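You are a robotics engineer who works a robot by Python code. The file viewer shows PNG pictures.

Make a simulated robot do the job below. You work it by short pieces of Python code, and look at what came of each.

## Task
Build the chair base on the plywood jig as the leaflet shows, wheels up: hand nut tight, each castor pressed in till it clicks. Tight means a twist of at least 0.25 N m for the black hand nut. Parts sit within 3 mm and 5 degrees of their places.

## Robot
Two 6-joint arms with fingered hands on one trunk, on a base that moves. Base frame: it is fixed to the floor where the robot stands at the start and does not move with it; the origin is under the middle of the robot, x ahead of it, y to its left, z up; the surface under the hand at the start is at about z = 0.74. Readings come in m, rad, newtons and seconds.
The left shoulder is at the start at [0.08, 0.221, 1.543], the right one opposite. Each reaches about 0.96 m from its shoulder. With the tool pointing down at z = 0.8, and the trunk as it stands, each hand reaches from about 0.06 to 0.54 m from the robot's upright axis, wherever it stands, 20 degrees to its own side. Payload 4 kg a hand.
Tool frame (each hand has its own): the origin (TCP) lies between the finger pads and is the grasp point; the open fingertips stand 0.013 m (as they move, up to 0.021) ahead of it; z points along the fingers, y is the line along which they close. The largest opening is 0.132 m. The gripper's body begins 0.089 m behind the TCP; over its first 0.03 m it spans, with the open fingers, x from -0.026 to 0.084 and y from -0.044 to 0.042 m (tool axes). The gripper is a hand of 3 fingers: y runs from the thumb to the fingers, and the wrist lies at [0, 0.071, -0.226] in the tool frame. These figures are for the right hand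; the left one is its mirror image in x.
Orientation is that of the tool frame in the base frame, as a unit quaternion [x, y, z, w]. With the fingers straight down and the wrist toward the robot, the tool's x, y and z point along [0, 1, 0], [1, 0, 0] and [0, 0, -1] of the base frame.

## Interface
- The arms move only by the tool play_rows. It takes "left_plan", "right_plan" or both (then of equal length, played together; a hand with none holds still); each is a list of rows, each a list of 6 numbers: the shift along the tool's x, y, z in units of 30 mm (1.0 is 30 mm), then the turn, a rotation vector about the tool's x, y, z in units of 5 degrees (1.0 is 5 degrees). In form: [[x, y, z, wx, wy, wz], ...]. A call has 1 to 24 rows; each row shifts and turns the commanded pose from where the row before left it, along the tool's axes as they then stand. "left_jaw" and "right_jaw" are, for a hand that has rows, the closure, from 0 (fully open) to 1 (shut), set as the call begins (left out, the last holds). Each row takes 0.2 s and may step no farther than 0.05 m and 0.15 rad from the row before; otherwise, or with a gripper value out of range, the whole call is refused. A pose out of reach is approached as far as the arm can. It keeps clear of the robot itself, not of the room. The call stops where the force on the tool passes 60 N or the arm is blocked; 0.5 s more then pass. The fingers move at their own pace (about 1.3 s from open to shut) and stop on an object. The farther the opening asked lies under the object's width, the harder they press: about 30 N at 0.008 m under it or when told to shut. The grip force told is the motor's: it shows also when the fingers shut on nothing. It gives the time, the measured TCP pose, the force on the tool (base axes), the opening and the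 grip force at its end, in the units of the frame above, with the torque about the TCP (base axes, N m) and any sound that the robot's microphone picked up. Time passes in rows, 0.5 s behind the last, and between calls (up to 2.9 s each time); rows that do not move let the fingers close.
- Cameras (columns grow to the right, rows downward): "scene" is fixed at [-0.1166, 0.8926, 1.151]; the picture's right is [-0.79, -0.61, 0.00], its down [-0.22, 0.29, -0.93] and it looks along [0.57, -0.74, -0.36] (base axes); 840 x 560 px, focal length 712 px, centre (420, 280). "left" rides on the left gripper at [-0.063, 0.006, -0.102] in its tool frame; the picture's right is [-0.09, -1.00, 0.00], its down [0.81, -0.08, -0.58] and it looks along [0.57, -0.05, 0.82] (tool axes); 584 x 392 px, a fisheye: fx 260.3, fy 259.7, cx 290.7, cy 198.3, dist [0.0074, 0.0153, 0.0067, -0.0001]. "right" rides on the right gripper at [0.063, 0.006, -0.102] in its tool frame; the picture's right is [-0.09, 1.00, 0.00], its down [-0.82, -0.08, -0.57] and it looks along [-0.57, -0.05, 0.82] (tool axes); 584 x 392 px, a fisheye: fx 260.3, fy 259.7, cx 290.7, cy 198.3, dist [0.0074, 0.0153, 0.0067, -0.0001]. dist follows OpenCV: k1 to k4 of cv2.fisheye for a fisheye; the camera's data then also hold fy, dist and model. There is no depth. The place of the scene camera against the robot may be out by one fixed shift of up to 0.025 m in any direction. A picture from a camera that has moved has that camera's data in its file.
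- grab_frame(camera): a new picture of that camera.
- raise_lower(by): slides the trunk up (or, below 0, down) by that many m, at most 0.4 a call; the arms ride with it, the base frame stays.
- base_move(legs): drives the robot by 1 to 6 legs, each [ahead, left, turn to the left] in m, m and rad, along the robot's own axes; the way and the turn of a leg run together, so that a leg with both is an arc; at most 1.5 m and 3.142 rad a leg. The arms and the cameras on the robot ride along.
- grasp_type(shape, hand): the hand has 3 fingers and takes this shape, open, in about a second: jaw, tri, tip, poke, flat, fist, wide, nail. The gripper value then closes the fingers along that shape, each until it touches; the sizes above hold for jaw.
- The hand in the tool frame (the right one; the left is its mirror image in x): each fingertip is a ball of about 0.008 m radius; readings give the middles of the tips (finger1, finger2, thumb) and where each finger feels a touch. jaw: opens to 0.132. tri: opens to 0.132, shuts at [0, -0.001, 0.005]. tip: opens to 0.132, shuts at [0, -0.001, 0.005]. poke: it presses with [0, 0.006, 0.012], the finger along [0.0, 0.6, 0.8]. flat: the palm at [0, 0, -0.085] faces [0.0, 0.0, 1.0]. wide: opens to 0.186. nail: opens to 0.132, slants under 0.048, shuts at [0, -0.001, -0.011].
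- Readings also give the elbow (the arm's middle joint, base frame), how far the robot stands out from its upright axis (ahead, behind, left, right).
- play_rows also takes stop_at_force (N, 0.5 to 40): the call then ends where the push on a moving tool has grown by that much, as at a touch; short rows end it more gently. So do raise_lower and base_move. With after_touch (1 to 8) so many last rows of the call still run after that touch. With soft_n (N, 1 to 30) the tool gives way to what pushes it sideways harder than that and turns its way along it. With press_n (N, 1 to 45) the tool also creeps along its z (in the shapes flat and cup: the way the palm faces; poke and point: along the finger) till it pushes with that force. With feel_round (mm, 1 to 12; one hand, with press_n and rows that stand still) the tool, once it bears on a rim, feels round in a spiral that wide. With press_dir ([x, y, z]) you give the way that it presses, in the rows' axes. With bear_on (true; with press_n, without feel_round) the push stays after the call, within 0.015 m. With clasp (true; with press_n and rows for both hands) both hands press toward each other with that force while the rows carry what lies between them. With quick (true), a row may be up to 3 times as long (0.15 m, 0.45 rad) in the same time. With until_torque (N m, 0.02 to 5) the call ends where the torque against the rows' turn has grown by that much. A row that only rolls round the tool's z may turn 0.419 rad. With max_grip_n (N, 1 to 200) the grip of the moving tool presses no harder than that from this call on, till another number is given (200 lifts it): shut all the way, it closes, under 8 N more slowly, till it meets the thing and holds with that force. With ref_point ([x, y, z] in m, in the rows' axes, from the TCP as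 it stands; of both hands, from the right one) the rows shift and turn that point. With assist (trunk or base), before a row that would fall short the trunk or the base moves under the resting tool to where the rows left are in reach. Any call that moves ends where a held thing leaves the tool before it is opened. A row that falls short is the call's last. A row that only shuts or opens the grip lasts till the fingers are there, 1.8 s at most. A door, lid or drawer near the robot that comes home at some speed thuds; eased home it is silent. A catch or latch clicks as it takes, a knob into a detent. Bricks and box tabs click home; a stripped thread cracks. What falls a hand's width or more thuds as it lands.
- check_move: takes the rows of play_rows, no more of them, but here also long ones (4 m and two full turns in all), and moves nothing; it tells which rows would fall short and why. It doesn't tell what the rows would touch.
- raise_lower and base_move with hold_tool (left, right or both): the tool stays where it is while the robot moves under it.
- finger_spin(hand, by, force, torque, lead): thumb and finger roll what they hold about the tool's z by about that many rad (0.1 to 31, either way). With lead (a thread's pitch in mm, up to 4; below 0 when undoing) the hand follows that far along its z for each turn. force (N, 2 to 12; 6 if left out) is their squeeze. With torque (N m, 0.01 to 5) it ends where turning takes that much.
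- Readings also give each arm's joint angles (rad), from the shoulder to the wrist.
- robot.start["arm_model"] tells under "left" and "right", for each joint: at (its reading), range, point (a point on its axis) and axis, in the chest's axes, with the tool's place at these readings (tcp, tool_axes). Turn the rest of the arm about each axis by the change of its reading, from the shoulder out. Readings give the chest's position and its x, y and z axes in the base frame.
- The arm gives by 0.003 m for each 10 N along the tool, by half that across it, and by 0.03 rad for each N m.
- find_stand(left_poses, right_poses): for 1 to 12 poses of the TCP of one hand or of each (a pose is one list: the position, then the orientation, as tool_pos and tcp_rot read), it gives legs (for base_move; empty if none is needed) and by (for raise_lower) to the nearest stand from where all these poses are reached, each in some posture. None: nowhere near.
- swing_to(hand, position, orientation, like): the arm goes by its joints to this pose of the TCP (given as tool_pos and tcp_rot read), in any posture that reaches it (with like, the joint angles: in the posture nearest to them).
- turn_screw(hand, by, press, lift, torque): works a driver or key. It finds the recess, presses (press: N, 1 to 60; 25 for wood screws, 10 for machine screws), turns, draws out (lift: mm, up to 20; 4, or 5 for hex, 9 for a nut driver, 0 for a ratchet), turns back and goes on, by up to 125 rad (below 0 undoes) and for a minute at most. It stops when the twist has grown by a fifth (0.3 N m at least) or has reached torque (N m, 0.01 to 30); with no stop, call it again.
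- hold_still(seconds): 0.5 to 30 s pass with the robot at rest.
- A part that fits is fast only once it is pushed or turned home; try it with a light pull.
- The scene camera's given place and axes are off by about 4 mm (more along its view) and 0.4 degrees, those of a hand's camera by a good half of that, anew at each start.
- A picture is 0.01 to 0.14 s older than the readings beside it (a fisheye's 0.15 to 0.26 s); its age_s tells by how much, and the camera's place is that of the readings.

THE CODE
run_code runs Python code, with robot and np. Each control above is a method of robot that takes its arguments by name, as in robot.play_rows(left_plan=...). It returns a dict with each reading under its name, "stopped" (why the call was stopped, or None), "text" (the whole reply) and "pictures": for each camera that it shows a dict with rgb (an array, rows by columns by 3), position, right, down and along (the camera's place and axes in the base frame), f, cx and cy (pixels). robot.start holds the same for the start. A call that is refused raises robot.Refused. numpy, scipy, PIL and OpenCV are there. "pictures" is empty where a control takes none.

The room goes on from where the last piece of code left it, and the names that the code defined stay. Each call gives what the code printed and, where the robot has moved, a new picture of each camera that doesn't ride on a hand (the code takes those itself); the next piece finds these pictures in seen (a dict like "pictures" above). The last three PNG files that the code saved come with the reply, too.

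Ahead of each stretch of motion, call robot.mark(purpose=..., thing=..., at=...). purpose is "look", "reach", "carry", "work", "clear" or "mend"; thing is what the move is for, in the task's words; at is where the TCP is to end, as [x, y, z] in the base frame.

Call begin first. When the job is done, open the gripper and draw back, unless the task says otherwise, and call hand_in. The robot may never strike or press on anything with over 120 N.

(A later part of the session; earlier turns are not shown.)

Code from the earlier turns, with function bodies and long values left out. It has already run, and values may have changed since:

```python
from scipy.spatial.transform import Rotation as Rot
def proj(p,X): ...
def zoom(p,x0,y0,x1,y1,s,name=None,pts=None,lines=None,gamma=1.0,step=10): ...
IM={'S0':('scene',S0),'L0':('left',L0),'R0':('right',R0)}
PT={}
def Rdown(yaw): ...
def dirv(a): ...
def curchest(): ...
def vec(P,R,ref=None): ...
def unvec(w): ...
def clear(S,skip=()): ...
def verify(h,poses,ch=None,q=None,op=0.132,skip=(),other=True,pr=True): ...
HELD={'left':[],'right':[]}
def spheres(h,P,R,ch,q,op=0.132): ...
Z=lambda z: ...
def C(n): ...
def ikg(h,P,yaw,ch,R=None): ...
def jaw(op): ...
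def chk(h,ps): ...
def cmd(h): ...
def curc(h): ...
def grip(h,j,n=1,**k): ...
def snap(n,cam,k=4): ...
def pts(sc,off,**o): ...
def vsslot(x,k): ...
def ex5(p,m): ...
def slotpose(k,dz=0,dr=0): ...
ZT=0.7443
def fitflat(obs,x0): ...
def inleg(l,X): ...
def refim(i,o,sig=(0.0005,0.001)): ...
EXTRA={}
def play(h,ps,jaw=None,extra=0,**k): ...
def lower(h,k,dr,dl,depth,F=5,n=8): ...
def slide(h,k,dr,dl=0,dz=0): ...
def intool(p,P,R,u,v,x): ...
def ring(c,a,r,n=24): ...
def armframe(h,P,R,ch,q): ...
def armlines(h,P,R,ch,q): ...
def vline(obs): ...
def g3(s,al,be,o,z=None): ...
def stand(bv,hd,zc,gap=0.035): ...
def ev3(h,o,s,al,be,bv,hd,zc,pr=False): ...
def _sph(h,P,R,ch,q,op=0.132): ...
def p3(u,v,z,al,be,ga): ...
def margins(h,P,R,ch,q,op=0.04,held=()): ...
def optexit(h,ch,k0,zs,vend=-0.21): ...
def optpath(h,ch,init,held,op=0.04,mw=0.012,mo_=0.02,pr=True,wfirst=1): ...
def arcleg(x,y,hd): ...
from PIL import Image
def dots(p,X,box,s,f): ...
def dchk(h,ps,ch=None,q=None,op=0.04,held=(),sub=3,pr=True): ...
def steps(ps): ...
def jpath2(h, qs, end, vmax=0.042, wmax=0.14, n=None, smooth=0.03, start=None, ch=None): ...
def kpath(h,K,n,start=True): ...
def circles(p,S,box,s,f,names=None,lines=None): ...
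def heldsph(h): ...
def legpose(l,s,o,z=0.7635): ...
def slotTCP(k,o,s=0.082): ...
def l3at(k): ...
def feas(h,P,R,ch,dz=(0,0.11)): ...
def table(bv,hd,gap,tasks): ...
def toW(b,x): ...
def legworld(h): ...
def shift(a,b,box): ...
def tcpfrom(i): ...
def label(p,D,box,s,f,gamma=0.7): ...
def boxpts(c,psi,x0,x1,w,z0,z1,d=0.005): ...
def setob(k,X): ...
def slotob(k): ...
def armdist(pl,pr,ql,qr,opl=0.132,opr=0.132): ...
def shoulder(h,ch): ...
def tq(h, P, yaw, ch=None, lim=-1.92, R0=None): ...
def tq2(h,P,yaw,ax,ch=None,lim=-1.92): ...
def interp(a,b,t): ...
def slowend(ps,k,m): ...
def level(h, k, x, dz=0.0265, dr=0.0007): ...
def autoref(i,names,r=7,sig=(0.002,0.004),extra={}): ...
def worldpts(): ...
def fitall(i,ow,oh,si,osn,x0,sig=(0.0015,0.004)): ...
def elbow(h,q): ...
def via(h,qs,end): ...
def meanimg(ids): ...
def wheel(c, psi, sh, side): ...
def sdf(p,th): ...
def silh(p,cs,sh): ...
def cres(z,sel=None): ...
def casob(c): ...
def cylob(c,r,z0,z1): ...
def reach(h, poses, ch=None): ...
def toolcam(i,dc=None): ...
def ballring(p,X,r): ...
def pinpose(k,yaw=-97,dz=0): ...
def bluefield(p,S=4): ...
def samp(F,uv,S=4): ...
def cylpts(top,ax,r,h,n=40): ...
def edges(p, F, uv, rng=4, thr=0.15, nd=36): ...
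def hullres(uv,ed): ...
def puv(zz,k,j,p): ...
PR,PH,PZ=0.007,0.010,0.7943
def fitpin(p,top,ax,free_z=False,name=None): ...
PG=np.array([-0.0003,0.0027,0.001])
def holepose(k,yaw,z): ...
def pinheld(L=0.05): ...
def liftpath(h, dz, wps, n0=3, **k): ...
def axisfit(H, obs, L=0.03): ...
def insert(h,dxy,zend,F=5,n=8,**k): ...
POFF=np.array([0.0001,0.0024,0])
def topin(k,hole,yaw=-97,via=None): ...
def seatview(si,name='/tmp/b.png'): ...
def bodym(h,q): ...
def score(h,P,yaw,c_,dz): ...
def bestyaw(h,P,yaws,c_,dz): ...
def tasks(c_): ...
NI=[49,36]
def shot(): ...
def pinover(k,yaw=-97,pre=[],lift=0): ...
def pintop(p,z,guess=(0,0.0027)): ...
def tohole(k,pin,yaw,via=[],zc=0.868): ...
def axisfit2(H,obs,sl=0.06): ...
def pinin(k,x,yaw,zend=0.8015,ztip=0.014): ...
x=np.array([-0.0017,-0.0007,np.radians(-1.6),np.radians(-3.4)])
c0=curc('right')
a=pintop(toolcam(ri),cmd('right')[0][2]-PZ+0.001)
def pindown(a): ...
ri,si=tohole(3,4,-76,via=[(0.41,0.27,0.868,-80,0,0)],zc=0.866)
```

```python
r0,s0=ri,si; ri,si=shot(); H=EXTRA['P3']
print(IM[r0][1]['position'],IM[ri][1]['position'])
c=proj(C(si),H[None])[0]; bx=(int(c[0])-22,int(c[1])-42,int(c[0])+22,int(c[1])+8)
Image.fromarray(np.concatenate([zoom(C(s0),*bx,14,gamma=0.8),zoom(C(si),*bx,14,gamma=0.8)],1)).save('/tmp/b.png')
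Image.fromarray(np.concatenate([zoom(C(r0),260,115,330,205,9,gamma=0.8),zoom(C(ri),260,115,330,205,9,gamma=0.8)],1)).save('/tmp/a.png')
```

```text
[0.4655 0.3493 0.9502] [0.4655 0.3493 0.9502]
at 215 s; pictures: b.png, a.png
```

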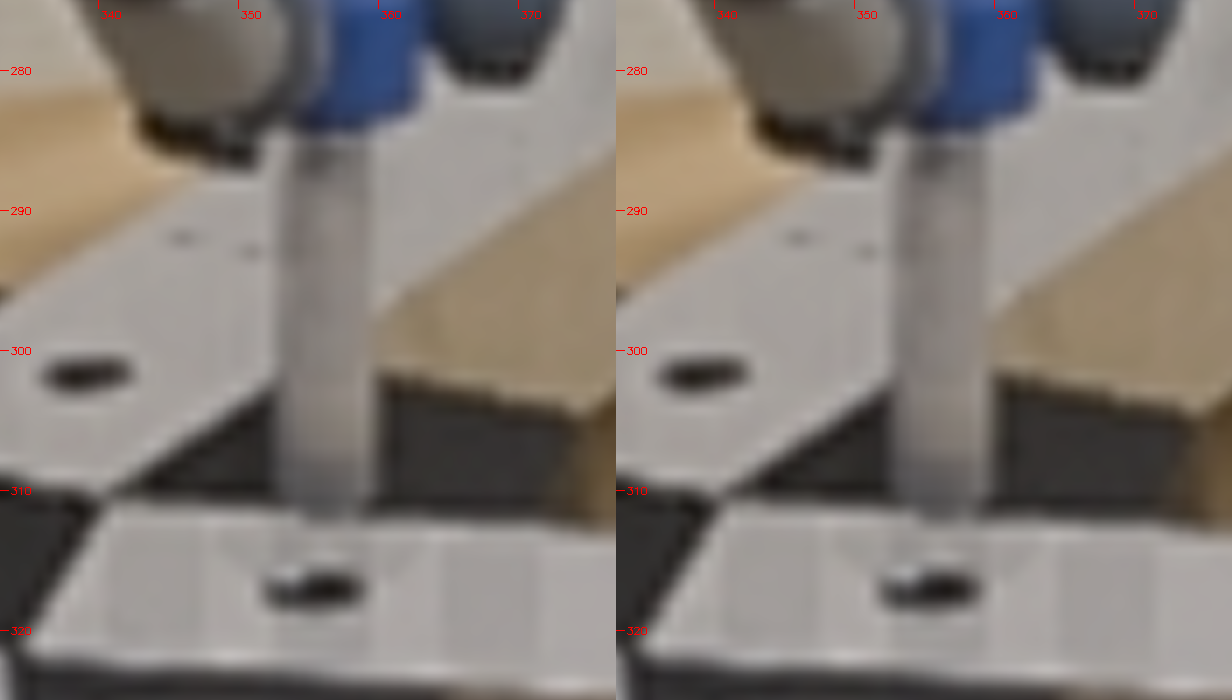

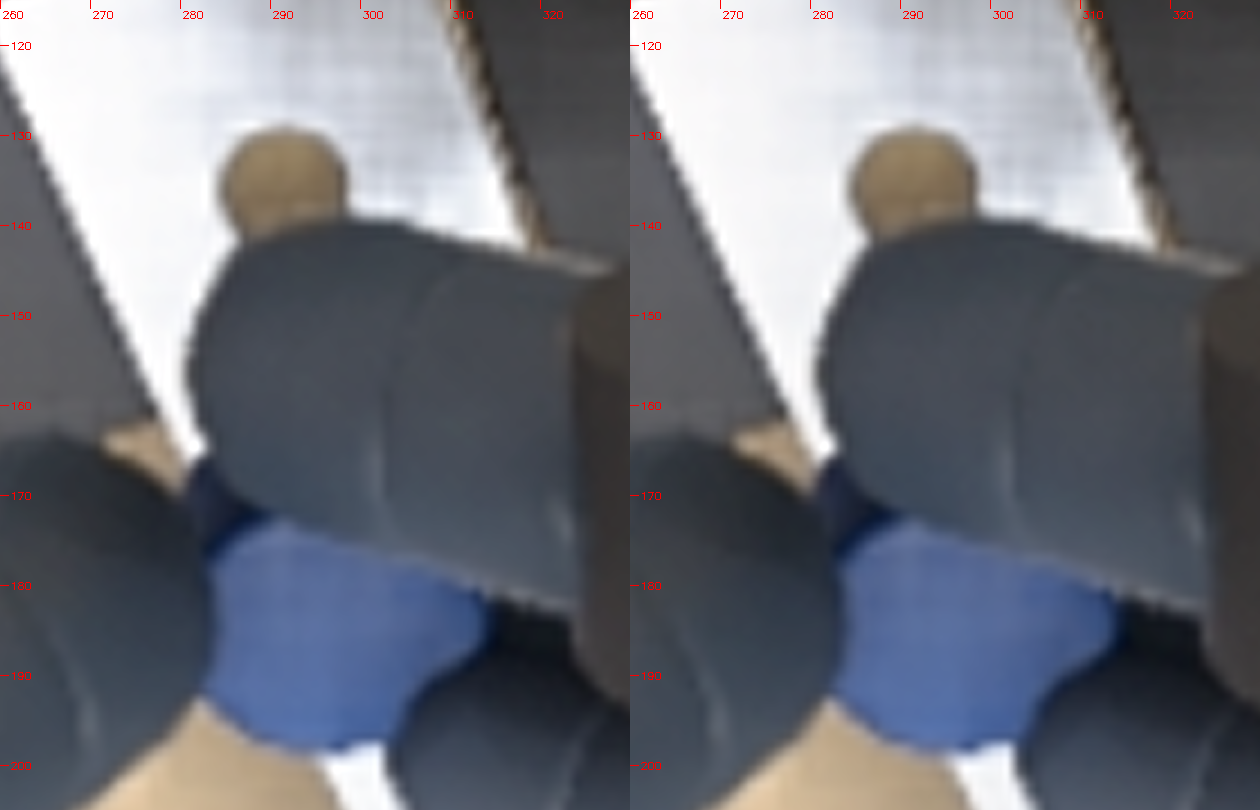

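```python
x=np.array([-0.00135,-0.0001,np.radians(-0.7),np.radians(-0.7)])
r=pinin(3,x,-76)
```

```text
shift [ 1.8  0.6 -0. ] [-76.   -0.7   0.7]
STOPPED stopped in row 12 (right hand): the force on the tool changed by as much as was asked; the commanded pose now lies on the row's line, as far along as the tool got
  >> stopped in row 12 (right hand): the force on the tool changed by as much as was asked; the commanded pose now lies on the row's line, as far along as the tool got
right P [0.4053 0.3392 0.8044] yaw -75.98 tilt [-0.78  0.71] F [0.2, -0.1, 0.0] T [-0.01, 0.0, -0.02] w 0.0071 g 8.0 q [-1.06  0.26  1.24  0.59 -1.1   2.11]
  touch [[0.005, 0.0041, 0.0041], [-0.0081, 0.009, 0.0047], [-0.0014, -0.0045, 0.0045]]
at 219 s; pictures: scene, b.png, a.png
```

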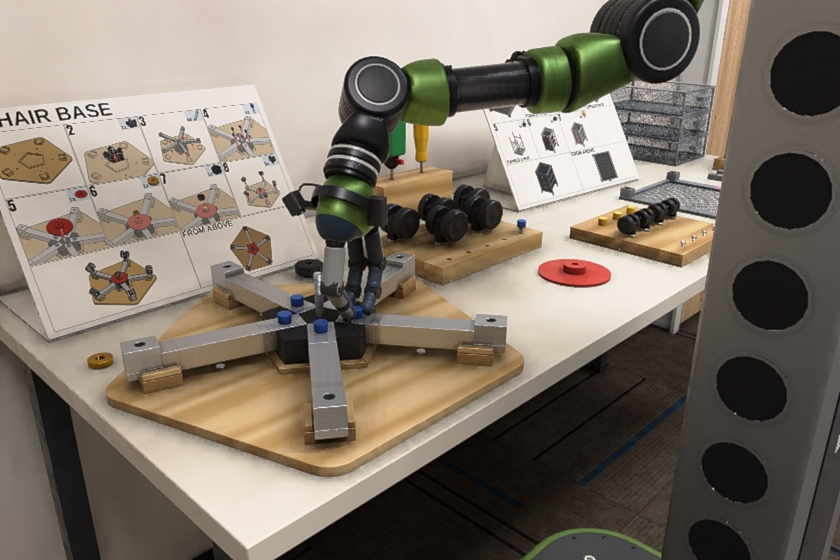

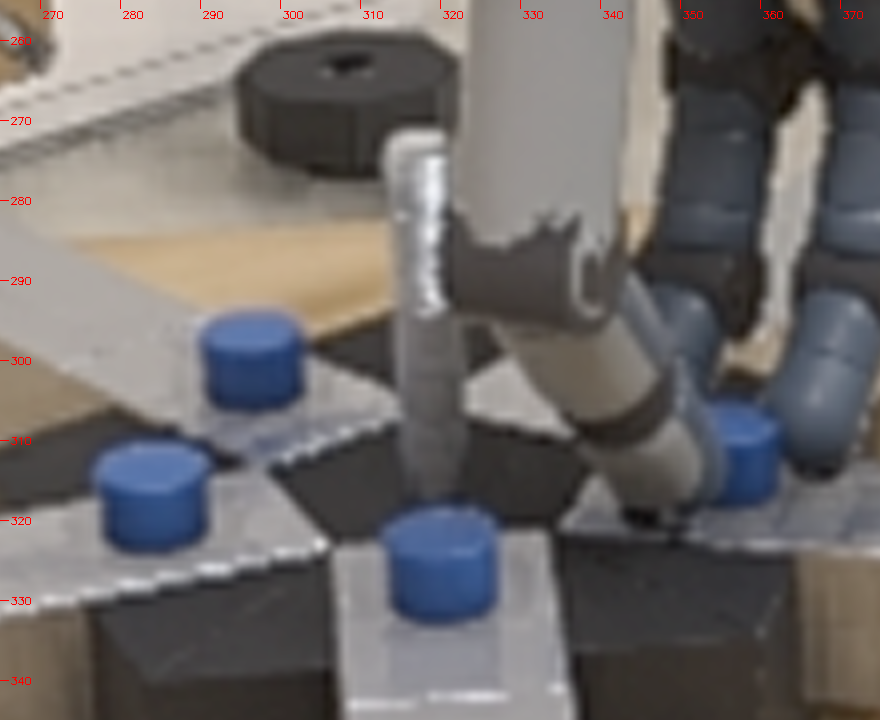

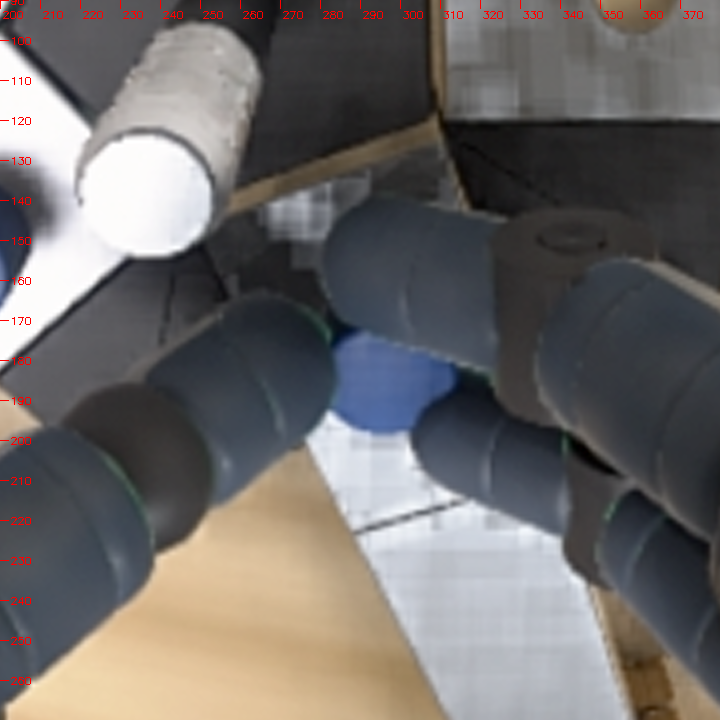

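```python
setob('set3',cylob(EXTRA['P3'],0.008,0.795,0.807)); c0=curc('right'); ch=curchest(); HELD['right']=[]
for y in(-55,-45,-35,-25,-15,-5):
    P,R=unvec(holepose(4,y,0.805)); q=ikg('right',P,y,ch)[0]; print(y,q.round(2),clear(spheres('right',P,R,ch,q,0.023),skip=('hub','leg0','leg1','leg2','leg3','leg4')),ikg('right',P+Z(0.06),y,ch)[0].round(2))
pinover(5,pre=[np.r_[c0[:2]+[-0.002,-0.006],0.86,-78,0,0],(0.42,0.24,0.868,-84,0,0)],lift=0.022)
ri='R%d'%(NI[0]-1); seatview('S%d'%(NI[1]-1),'/tmp/c.png')
a=pintop(toolcam(ri),cmd('right')[0][2]-PZ+0.001)
```

```text
-55 [-0.94  0.36  1.09  0.7  -1.35  1.65] (0.008, 'stud', 'thumb') [-0.94  0.33  1.31  0.68 -1.49  1.77]
-45 [-0.93  0.4   1.03  0.71 -1.44  1.5 ] (0.01, 'set3', 'thumb') [-0.93  0.37  1.26  0.7  -1.59  1.63]
-35 [-0.94  0.44  0.97  0.69 -1.54  1.35] (0.007, 'set3', 'thumb') [-0.94  0.4   1.2   0.7  -1.69  1.48]
-25 [-0.94  0.48  0.89  0.66 -1.62  1.21] (0.006, 'set3', 'thumb') [-0.94  0.44  1.14  0.68 -1.78  1.33]
-15 [-0.95  0.53  0.82  0.61 -1.69  1.06] (0.007, 'set3', 'thumb') [-0.95  0.48  1.08  0.64 -1.86  1.19]
-5 [-0.96  0.58  0.74  0.55 -1.75  0.91] (0.01, 'set3', 'thumb') [-0.96  0.51  1.03  0.59 -1.94  1.03]
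max step 0.042 m 0.051 rad
right 13 rows; ikerr 0.0000 margin (0.31, 4, 12) dq 0.14 clear (0.011, 'set3', 'ftip', 0) other arm 0.271 qend [ 0.15 -0.21  1.82  0.7  -1.7   1.48]
every row is in reach
right P [0.405  0.339  0.8047] yaw -75.98 tilt [-0.89  0.7 ] F [0.4, -0.6, 1.3] T [-0.03, 0.04, -0.01] w 0.0241 g 0.0 q [-1.06  0.26  1.24  0.59 -1.1   2.11]
  tips [[0.0125, 0.0193, 0.0055], [-0.0112, 0.02, 0.0046], [-0.0007, -0.0206, 0.0045]] touch [None, [-0.007, 0.0191, 0.0149], None]
right P [ 0.4463 -0.1173  0.8223] yaw -96.77 tilt [-0.23  0.01] F [-0.6, 0.4, -0.4] T [-0.01, 0.01, 0.04] w 0.0236 g 0.1 q [ 0.15 -0.21  1.83  0.7  -1.7   1.48]
  meas-cmd mm [ 1.   1.  -1.7] deg [ 0.23 -0.23  0.01]
  joint err mrad [-7.   2.3 -6.2 -4.2  5.3 -0.9] last moves [ 253.   40. -117.   -0.  -85. -221.]
  pin [-0.      0.0046  0.0307] 36 bias 0.32 rms 0.30
  top px [298.8 151.1] tool [0.001  0.0048 0.0307] area 517
at 223 s; pictures: scene, a.png, c.png
```

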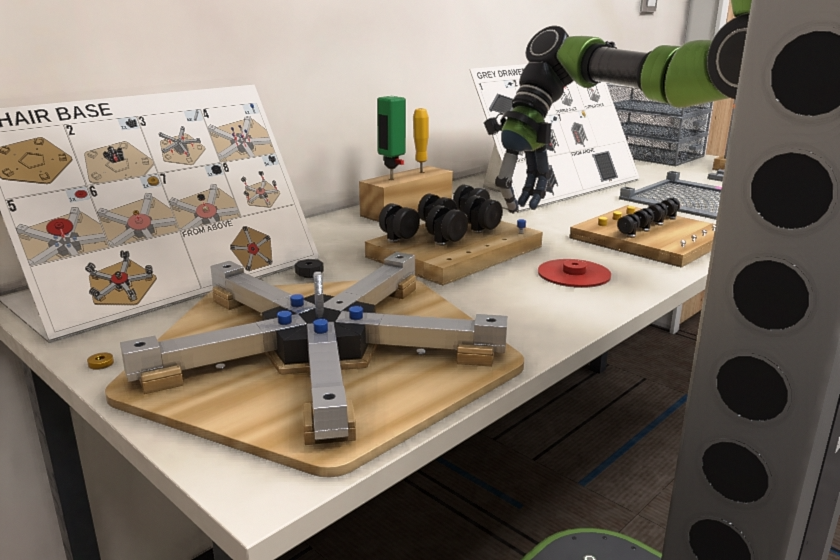

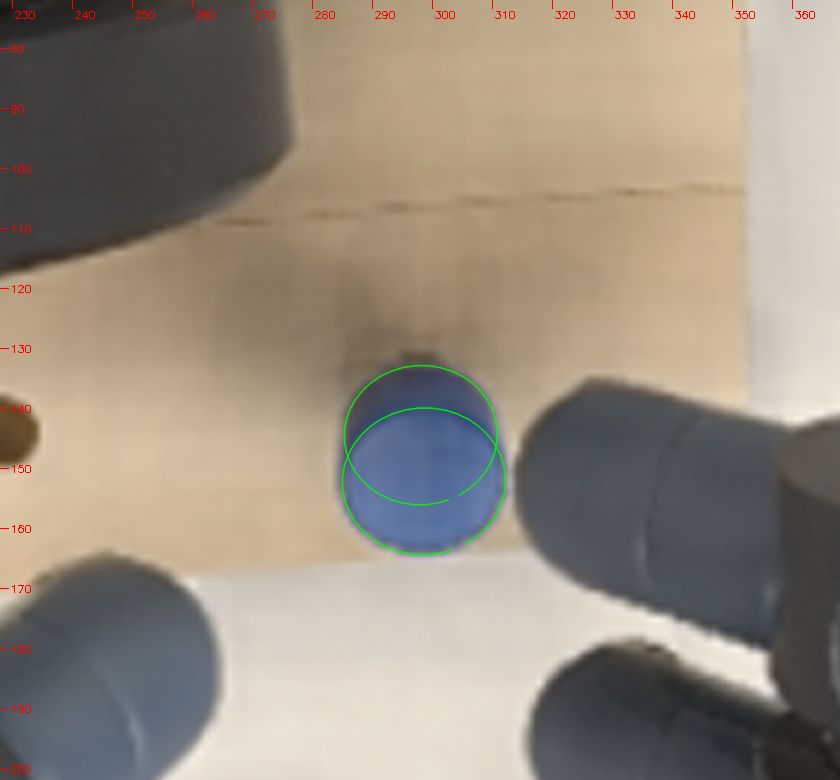

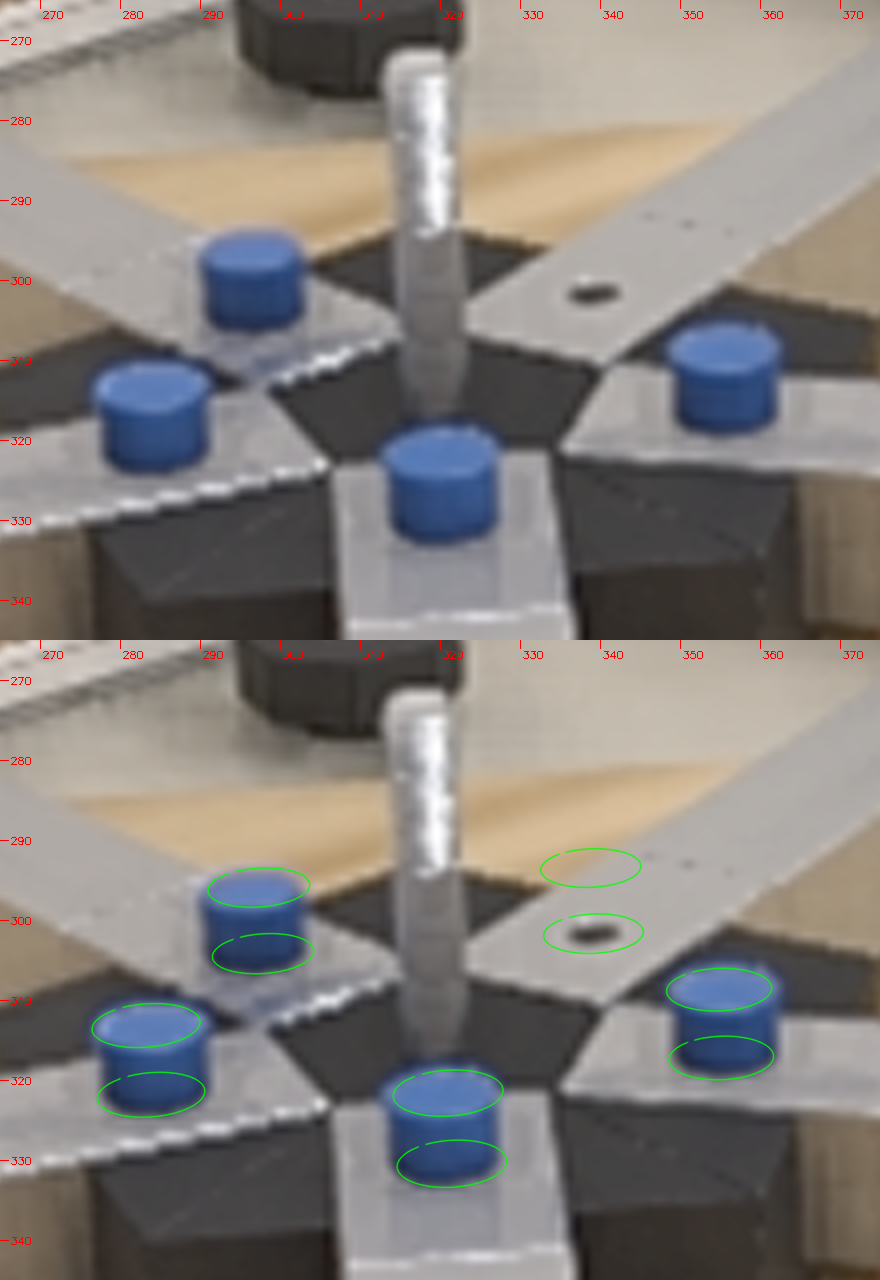

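```python
pindown(np.array([0.0002,0.0036,0]))
ri,si=tohole(4,5,-45,via=[(0.45,0.22,0.868,-55,0,0)],zc=0.866)
```

```text
right P [ 0.4457 -0.1194  0.7927] yaw -96.77 tilt [-0.22  0.13] F [0.4, 0.6, 0.0] T [-0.04, -0.02, -0.02] w 0.0236 g 0.0 q [ 0.15 -0.2   1.73  0.69 -1.63  1.43]
  meas-cmd mm [-0.  -0.5 -0.8] deg [ 0.23 -0.22  0.13]
  joint err mrad [-1.8  1.9 -3.2 -4.5 -1.2 -1.7] last moves [  1.   8. -82.  -4.  56. -47.]
  top px [298.1 179.9] tool [0.0004 0.0035 0.001 ] area 695
right P [ 0.4455 -0.1195  0.7926] yaw -96.77 tilt [-0.23  0.01] F [0.2, -0.5, 0.3] T [-0.01, 0.03, 0.01] w 0.0086 g 6.6 q [ 0.15 -0.2   1.73  0.69 -1.63  1.43]
  tips [[0.012, 0.0121, 0.0049], [-0.0129, 0.0112, 0.0054], [0.0001, -0.0113, 0.0027]] touch [[0.0061, 0.0079, 0.0048], [-0.0061, 0.008, 0.0051], [-0.0004, -0.0057, 0.003]]
max step 0.040 m 0.089 rad
right 12 rows; ikerr 0.0000 margin (0.27, 4, 1) dq 0.13 clear (0.008, 'leg4', 'held', 12) other arm 0.285 qend [-0.94  0.38  1.19  0.7  -1.55  1.59]
every row is in reach
right P [0.4474 0.3166 0.8464] yaw -44.82 tilt [-0.21 -0.09] F [-0.3, -0.2, -0.1] T [0.01, -0.01, -0.02] w 0.0077 g 7.0 q [-0.94  0.37  1.21  0.7  -1.56  1.6 ]
  meas-cmd mm [ 0.2  0.  -2.1] deg [ 0.18 -0.21 -0.09]
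  joint err mrad [-1.4  3.  -9.9 -3.6  2.9 -4.7] last moves [-104.  164. -288.   -1.   82.  -95.]
[[0.0066, 0.0076, 0.0044], [-0.0065, 0.0072, 0.0045], [-0.0003, -0.0049, 0.004]]
at 230 s; pictures: scene, b.png, a.png
```

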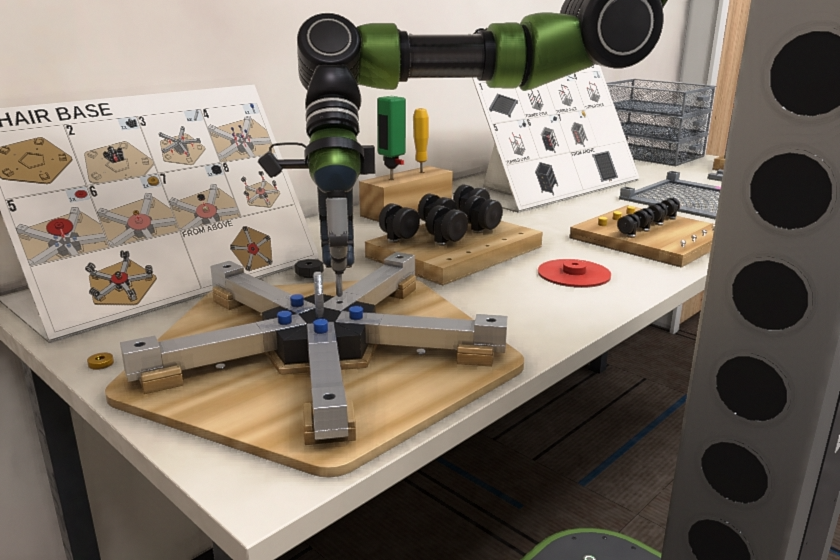

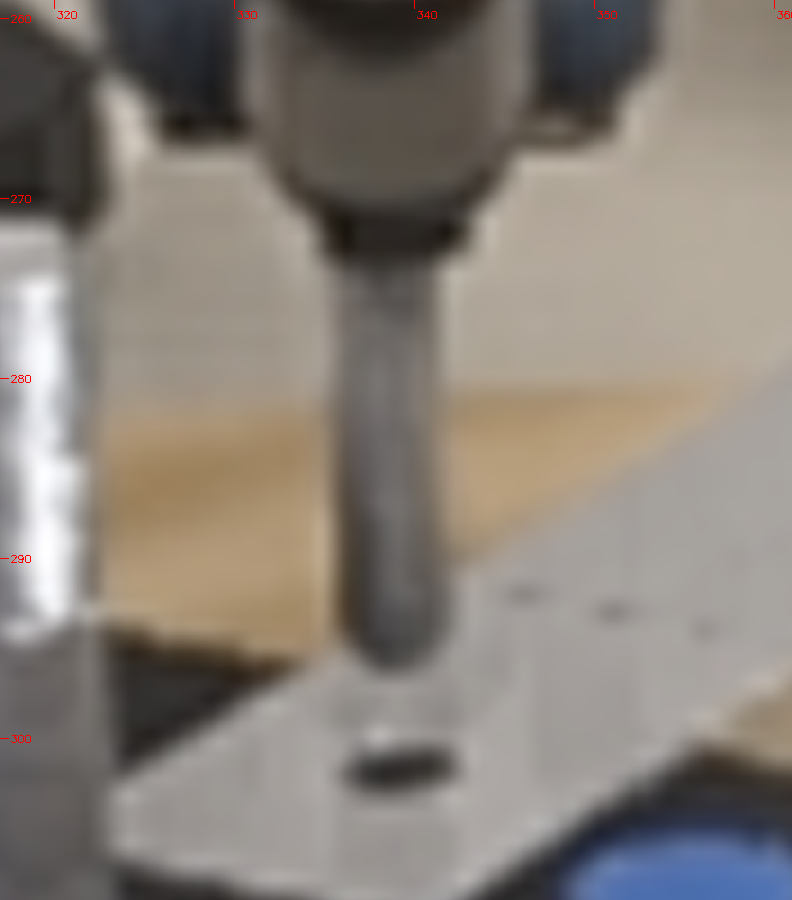

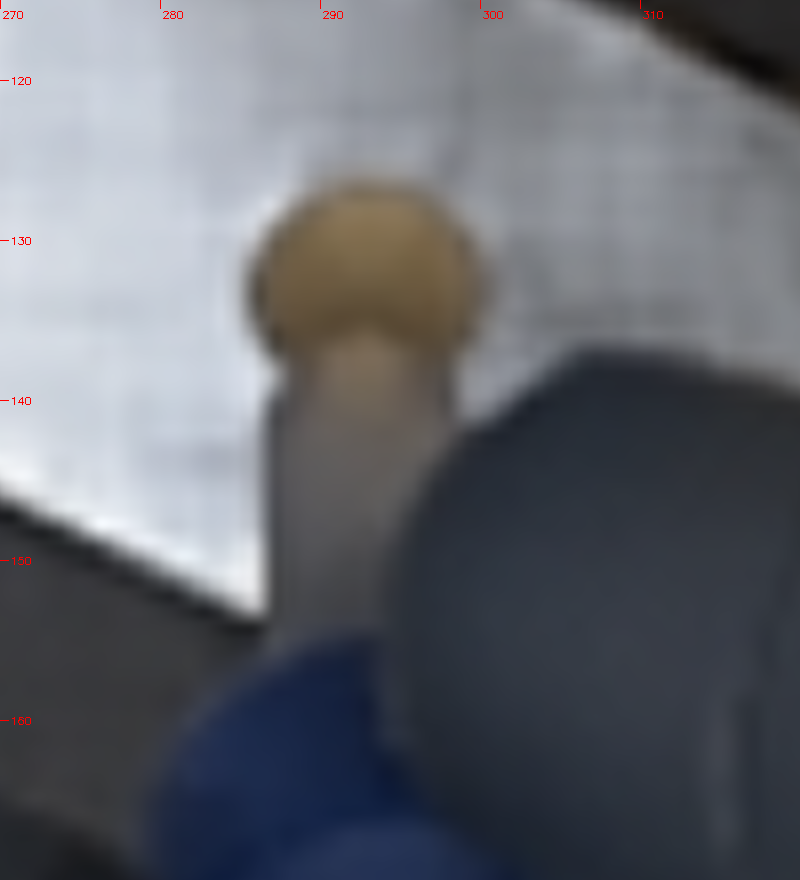

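```python
x=np.array([0.0,0.0005,0,0])
r=pinin(4,x,-45)
```

```text
shift [ 0.  -0.5  0. ] [-45.   0.   0.]
STOPPED stopped in row 12 (right hand): the force on the tool changed by as much as was asked; the commanded pose now lies on the row's line, as far along as the tool got
  >> stopped in row 12 (right hand): the force on the tool changed by as much as was asked; the commanded pose now lies on the row's line, as far along as the tool got
right P [0.4467 0.3173 0.8061] yaw -44.82 tilt [-0.26  0.02] F [-0.5, 0.1, 1.1] T [0.01, -0.01, 0.01] w 0.0068 g 8.5 q [-0.94  0.39  1.05  0.7  -1.45  1.51]
  touch [[0.0074, 0.0082, 0.0039], [-0.0056, 0.0065, 0.0067], [0.0004, -0.0053, 0.0047]]
at 233 s; pictures: scene, b.png, a.png
```

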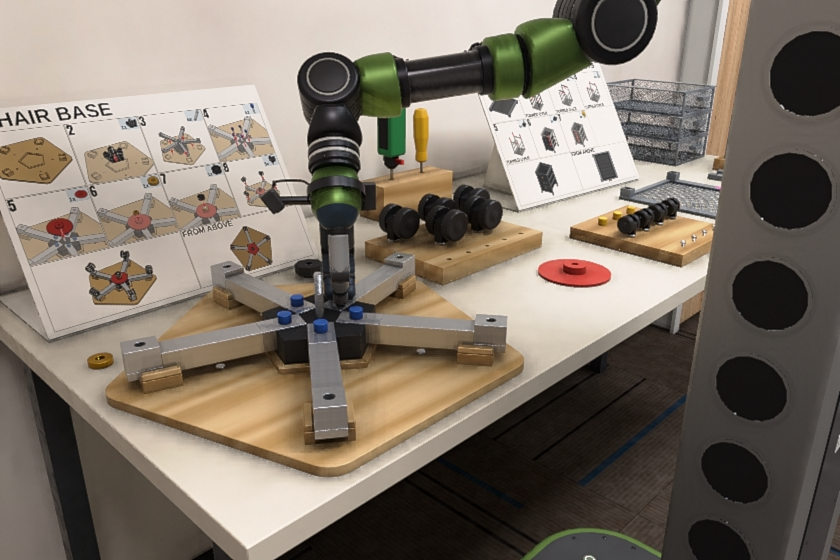

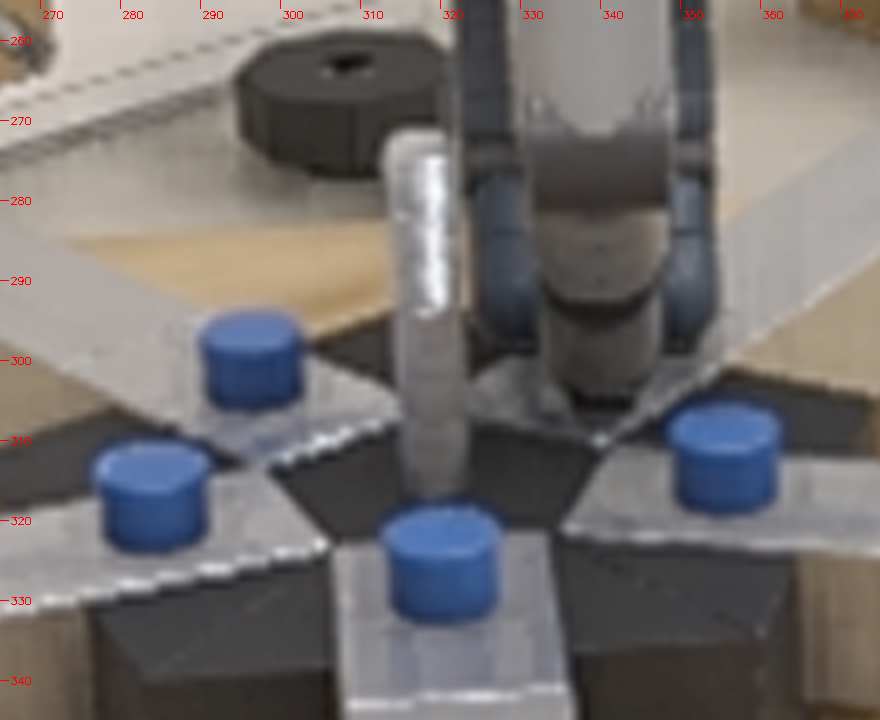

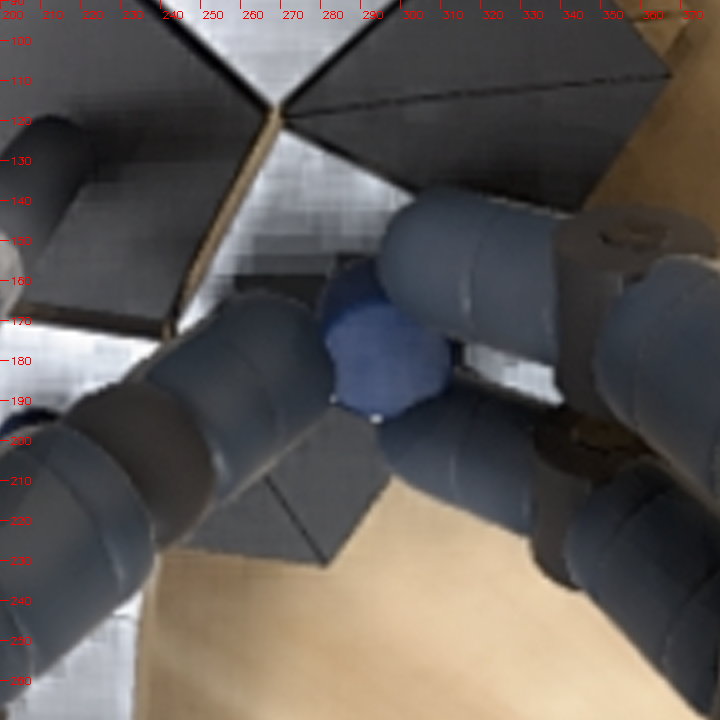

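```python
setob('set4',cylob(EXTRA['P4'],0.008,0.795,0.807))
SM2=meanimg(['S35','S38','S%d'%(NI[1]-1),'S%d'%(NI[1]-2)])
def ring(c,r,z,n=48): t=np.linspace(0,2*np.pi,n+1); return np.c_[c[0]+r*np.cos(t),c[1]+r*np.sin(t),np.full(n+1,z)]
pc=PT['red']; L_=[ring(pc,0.055,ZT),ring(pc,0.055,ZT+0.004),ring(pc,0.017,ZT+0.004),ring(pc,0.017,pc[2]),ring(pc,0.0055,pc[2])]
a=zoom(SM2,530,250,620,295,12,gamma=0.8); b=zoom(SM2,530,250,620,295,12,gamma=0.8,lines=L_); Image.fromarray(np.concatenate([a,b],0)).save('/tmp/a.png')
zoom(C('R39'),420,0,580,185,5,'/tmp/b.png',gamma=0.8,lines=L_)
a=zoom(SM2,80,345,120,375,14,gamma=0.8); b=zoom(SM2,288,252,330,282,14,gamma=0.45)[:,:560]; c=zoom(C('L0'),122,25,162,55,14,gamma=0.8); d=zoom(C('R27'),115,198,155,228,14,gamma=0.45)
Image.fromarray(np.concatenate([np.concatenate([a,b],1),np.concatenate([c,d],1)],0)).save('/tmp/c.png')
```

```text
at 233 s; pictures: a.png, b.png, c.png
```

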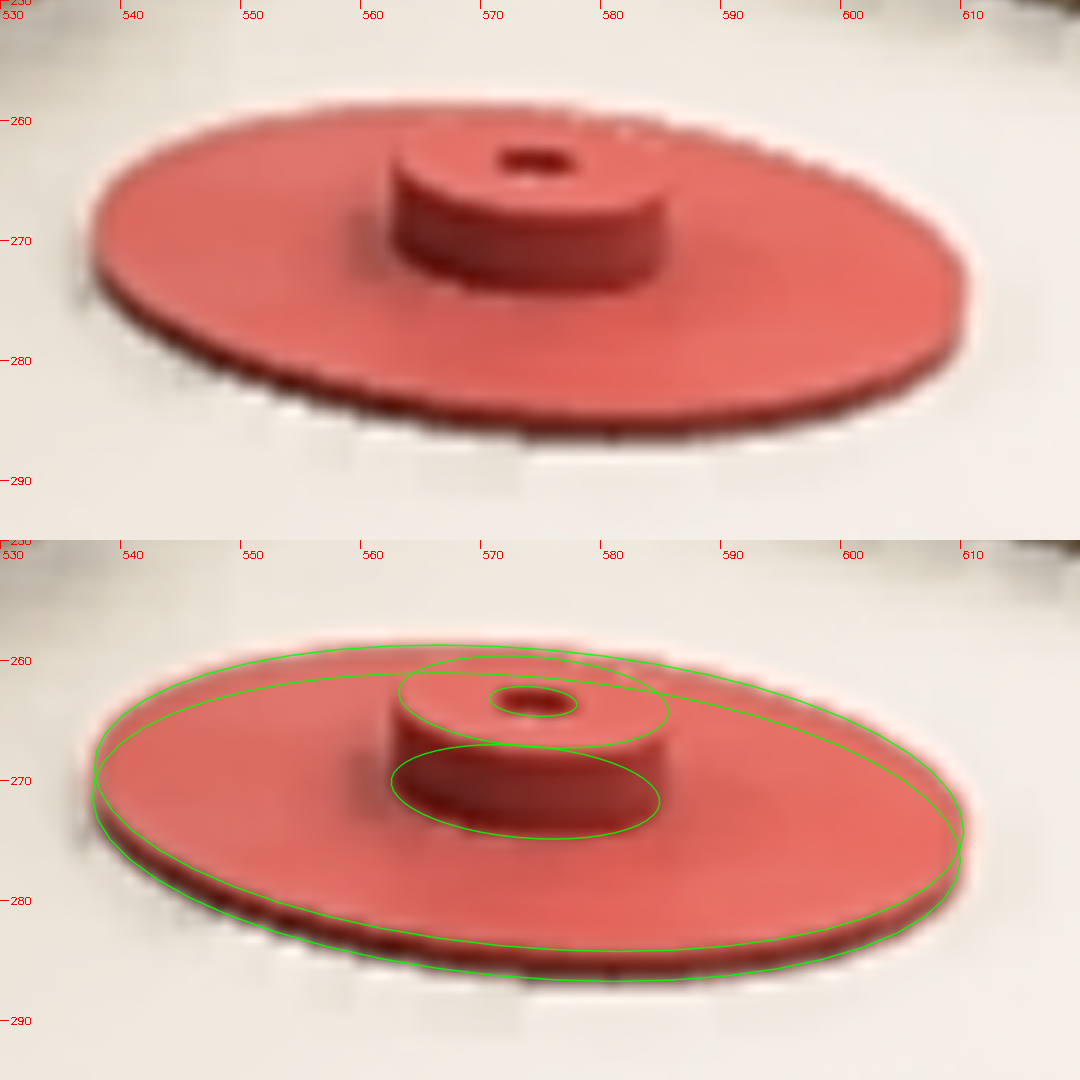

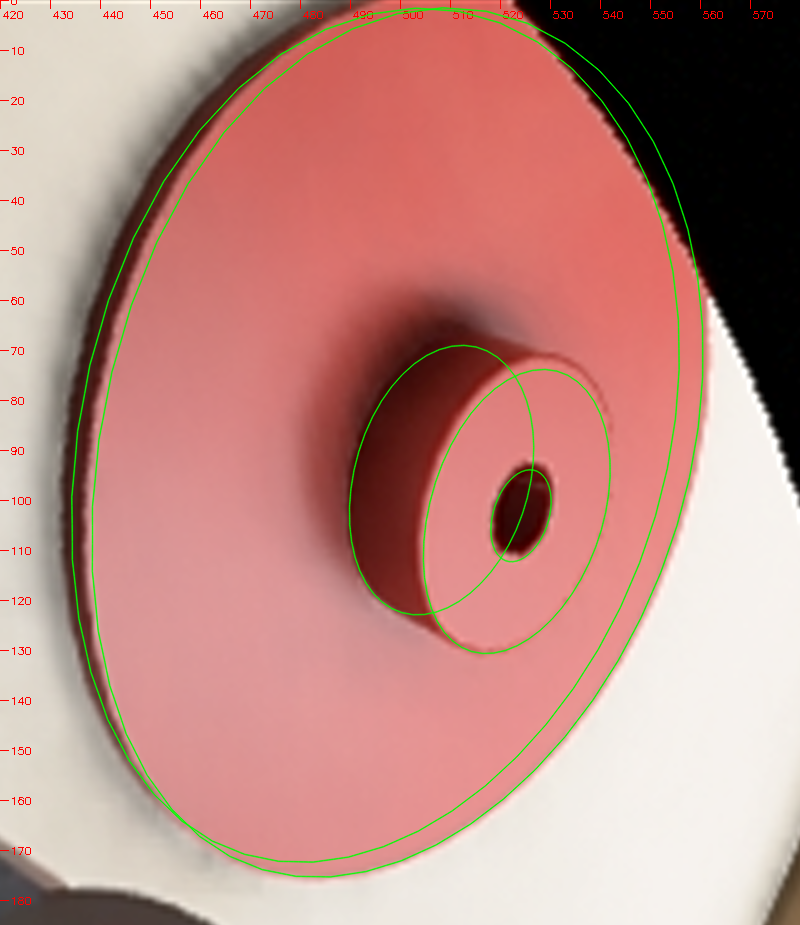

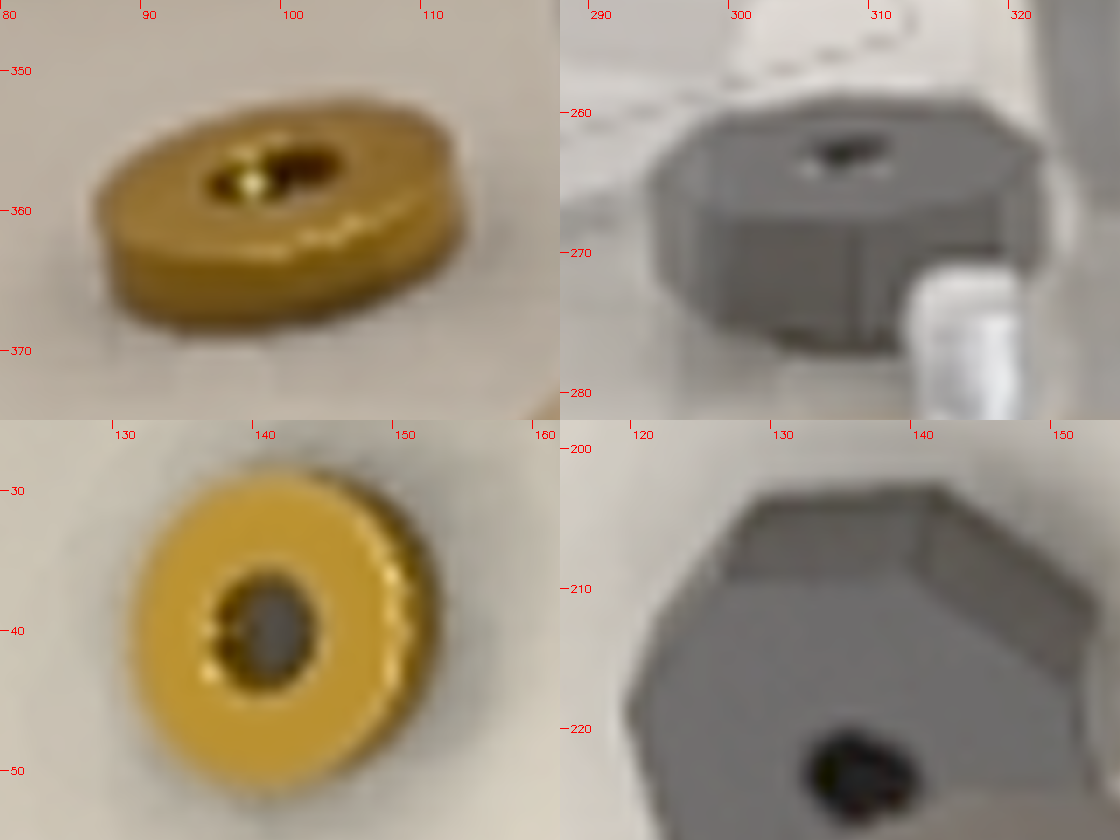

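```python
DZ=-0.0035; HELD['right']=[]; ch=curchest(); c0=curc('right')
setob('plate',np.r_[cylob(pc,0.055,ZT,ZT+0.004),cylob(pc,0.0175,ZT+0.004,ZT+0.016)])
yp=-108; Ppl=np.r_[pc[:2]+POFF[:2]*0.5-0.0012*dirv(yp)[:2],0.7595]
ps=liftpath('right',0.024,[np.r_[c0[:2]+[0.0,-0.008],0.856,-46,0,0],(0.42,0.20,0.858,-65,0,0),np.r_[Ppl[:2]+[0.006,0.03],0.815,yp+3,0,0],np.r_[Ppl[:2],0.792,yp,0,0]],n0=2); steps(ps)
q_,em,mm,wo=verify('right',ps[2:],op=0.023); print(bodym('right',q_))
assert chk('right',ps+[(Ppl,Rdown(yp))]) and wo[0]>0.004 and em<1e-3
robot.mark(purpose='clear',thing='blue pin',at=[float(x) for x in (c0[:3]+Z(0.05)).round(3)]); grip('right',jaw(0.023))
robot.mark(purpose='reach',thing='red plate',at=[float(x) for x in Ppl.round(3)])
play('right',ps[:7]); play('right',ps[6:],jaw=jaw(0.048),extra=1)
ri,si=shot(); seatview(si,'/tmp/c.png'); pt=toolcam(ri); zt=cmd('right')[0][2]-(ZT+0.016+DZ)
zoom(pt,200,80,400,240,5,'/tmp/a.png',gamma=0.8,lines=[ring((0,0.0012),0.0175,zt),ring((0,0.0012),0.0056,zt)])
```

```text
max step 0.040 m 0.119 rad
right 12 rows; ikerr 0.0000 margin (0.44, 4, 1) dq 0.19 clear (0.013, 'set4', 'ftip', 0) other arm 0.294 qend [ 0.07 -0.58  1.98  0.71 -1.37  1.55]
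0.020372208638511802
every row is in reach
right P [0.4465 0.3169 0.8056] yaw -44.82 tilt [-0.21 -0.09] F [-0.4, -0.2, -0.4] T [0.01, -0.02, -0.03] w 0.0208 g 0.1 q [-0.94  0.39  1.05  0.7  -1.45  1.51]
  tips [[0.012, 0.0144, 0.0024], [-0.0115, 0.014, 0.0032], [0.0002, -0.0134, 0.0005]] touch None
right P [0.4134 0.1844 0.8553] yaw -67.51 tilt [-0.07  0.34] F [-0.2, -0.1, 0.2] T [0.0, 0.05, 0.02] w 0.0229 g 0.1 q [-0.78 -0.03  1.74  0.67 -1.51  1.86]
  meas-cmd mm [-0.1 -0.3  0.7] deg [ 0.01 -0.07  0.34]
  joint err mrad [ 2.   2.6 -1.1  2.7 -6.5  2.9] last moves [ 141. -347.  453.  -26.   49.  228.]
right P [ 0.3188 -0.0701  0.7922] yaw -108.06 tilt [0.05 0.34] F [-0.5, -0.1, 0.8] T [-0.02, -0.01, -0.03] w 0.0483 g 0.1 q [ 0.08 -0.59  1.98  0.71 -1.37  1.55]
  meas-cmd mm [-0.5  0.2  0.2] deg [-0.06  0.05  0.34]
  joint err mrad [-0.7  1.7 -0.  -1.2 -4.7  6.4] last moves [ 387.  -74.  -51.   35.  -43. -254.]
at 239 s; pictures: scene, c.png, a.png
```

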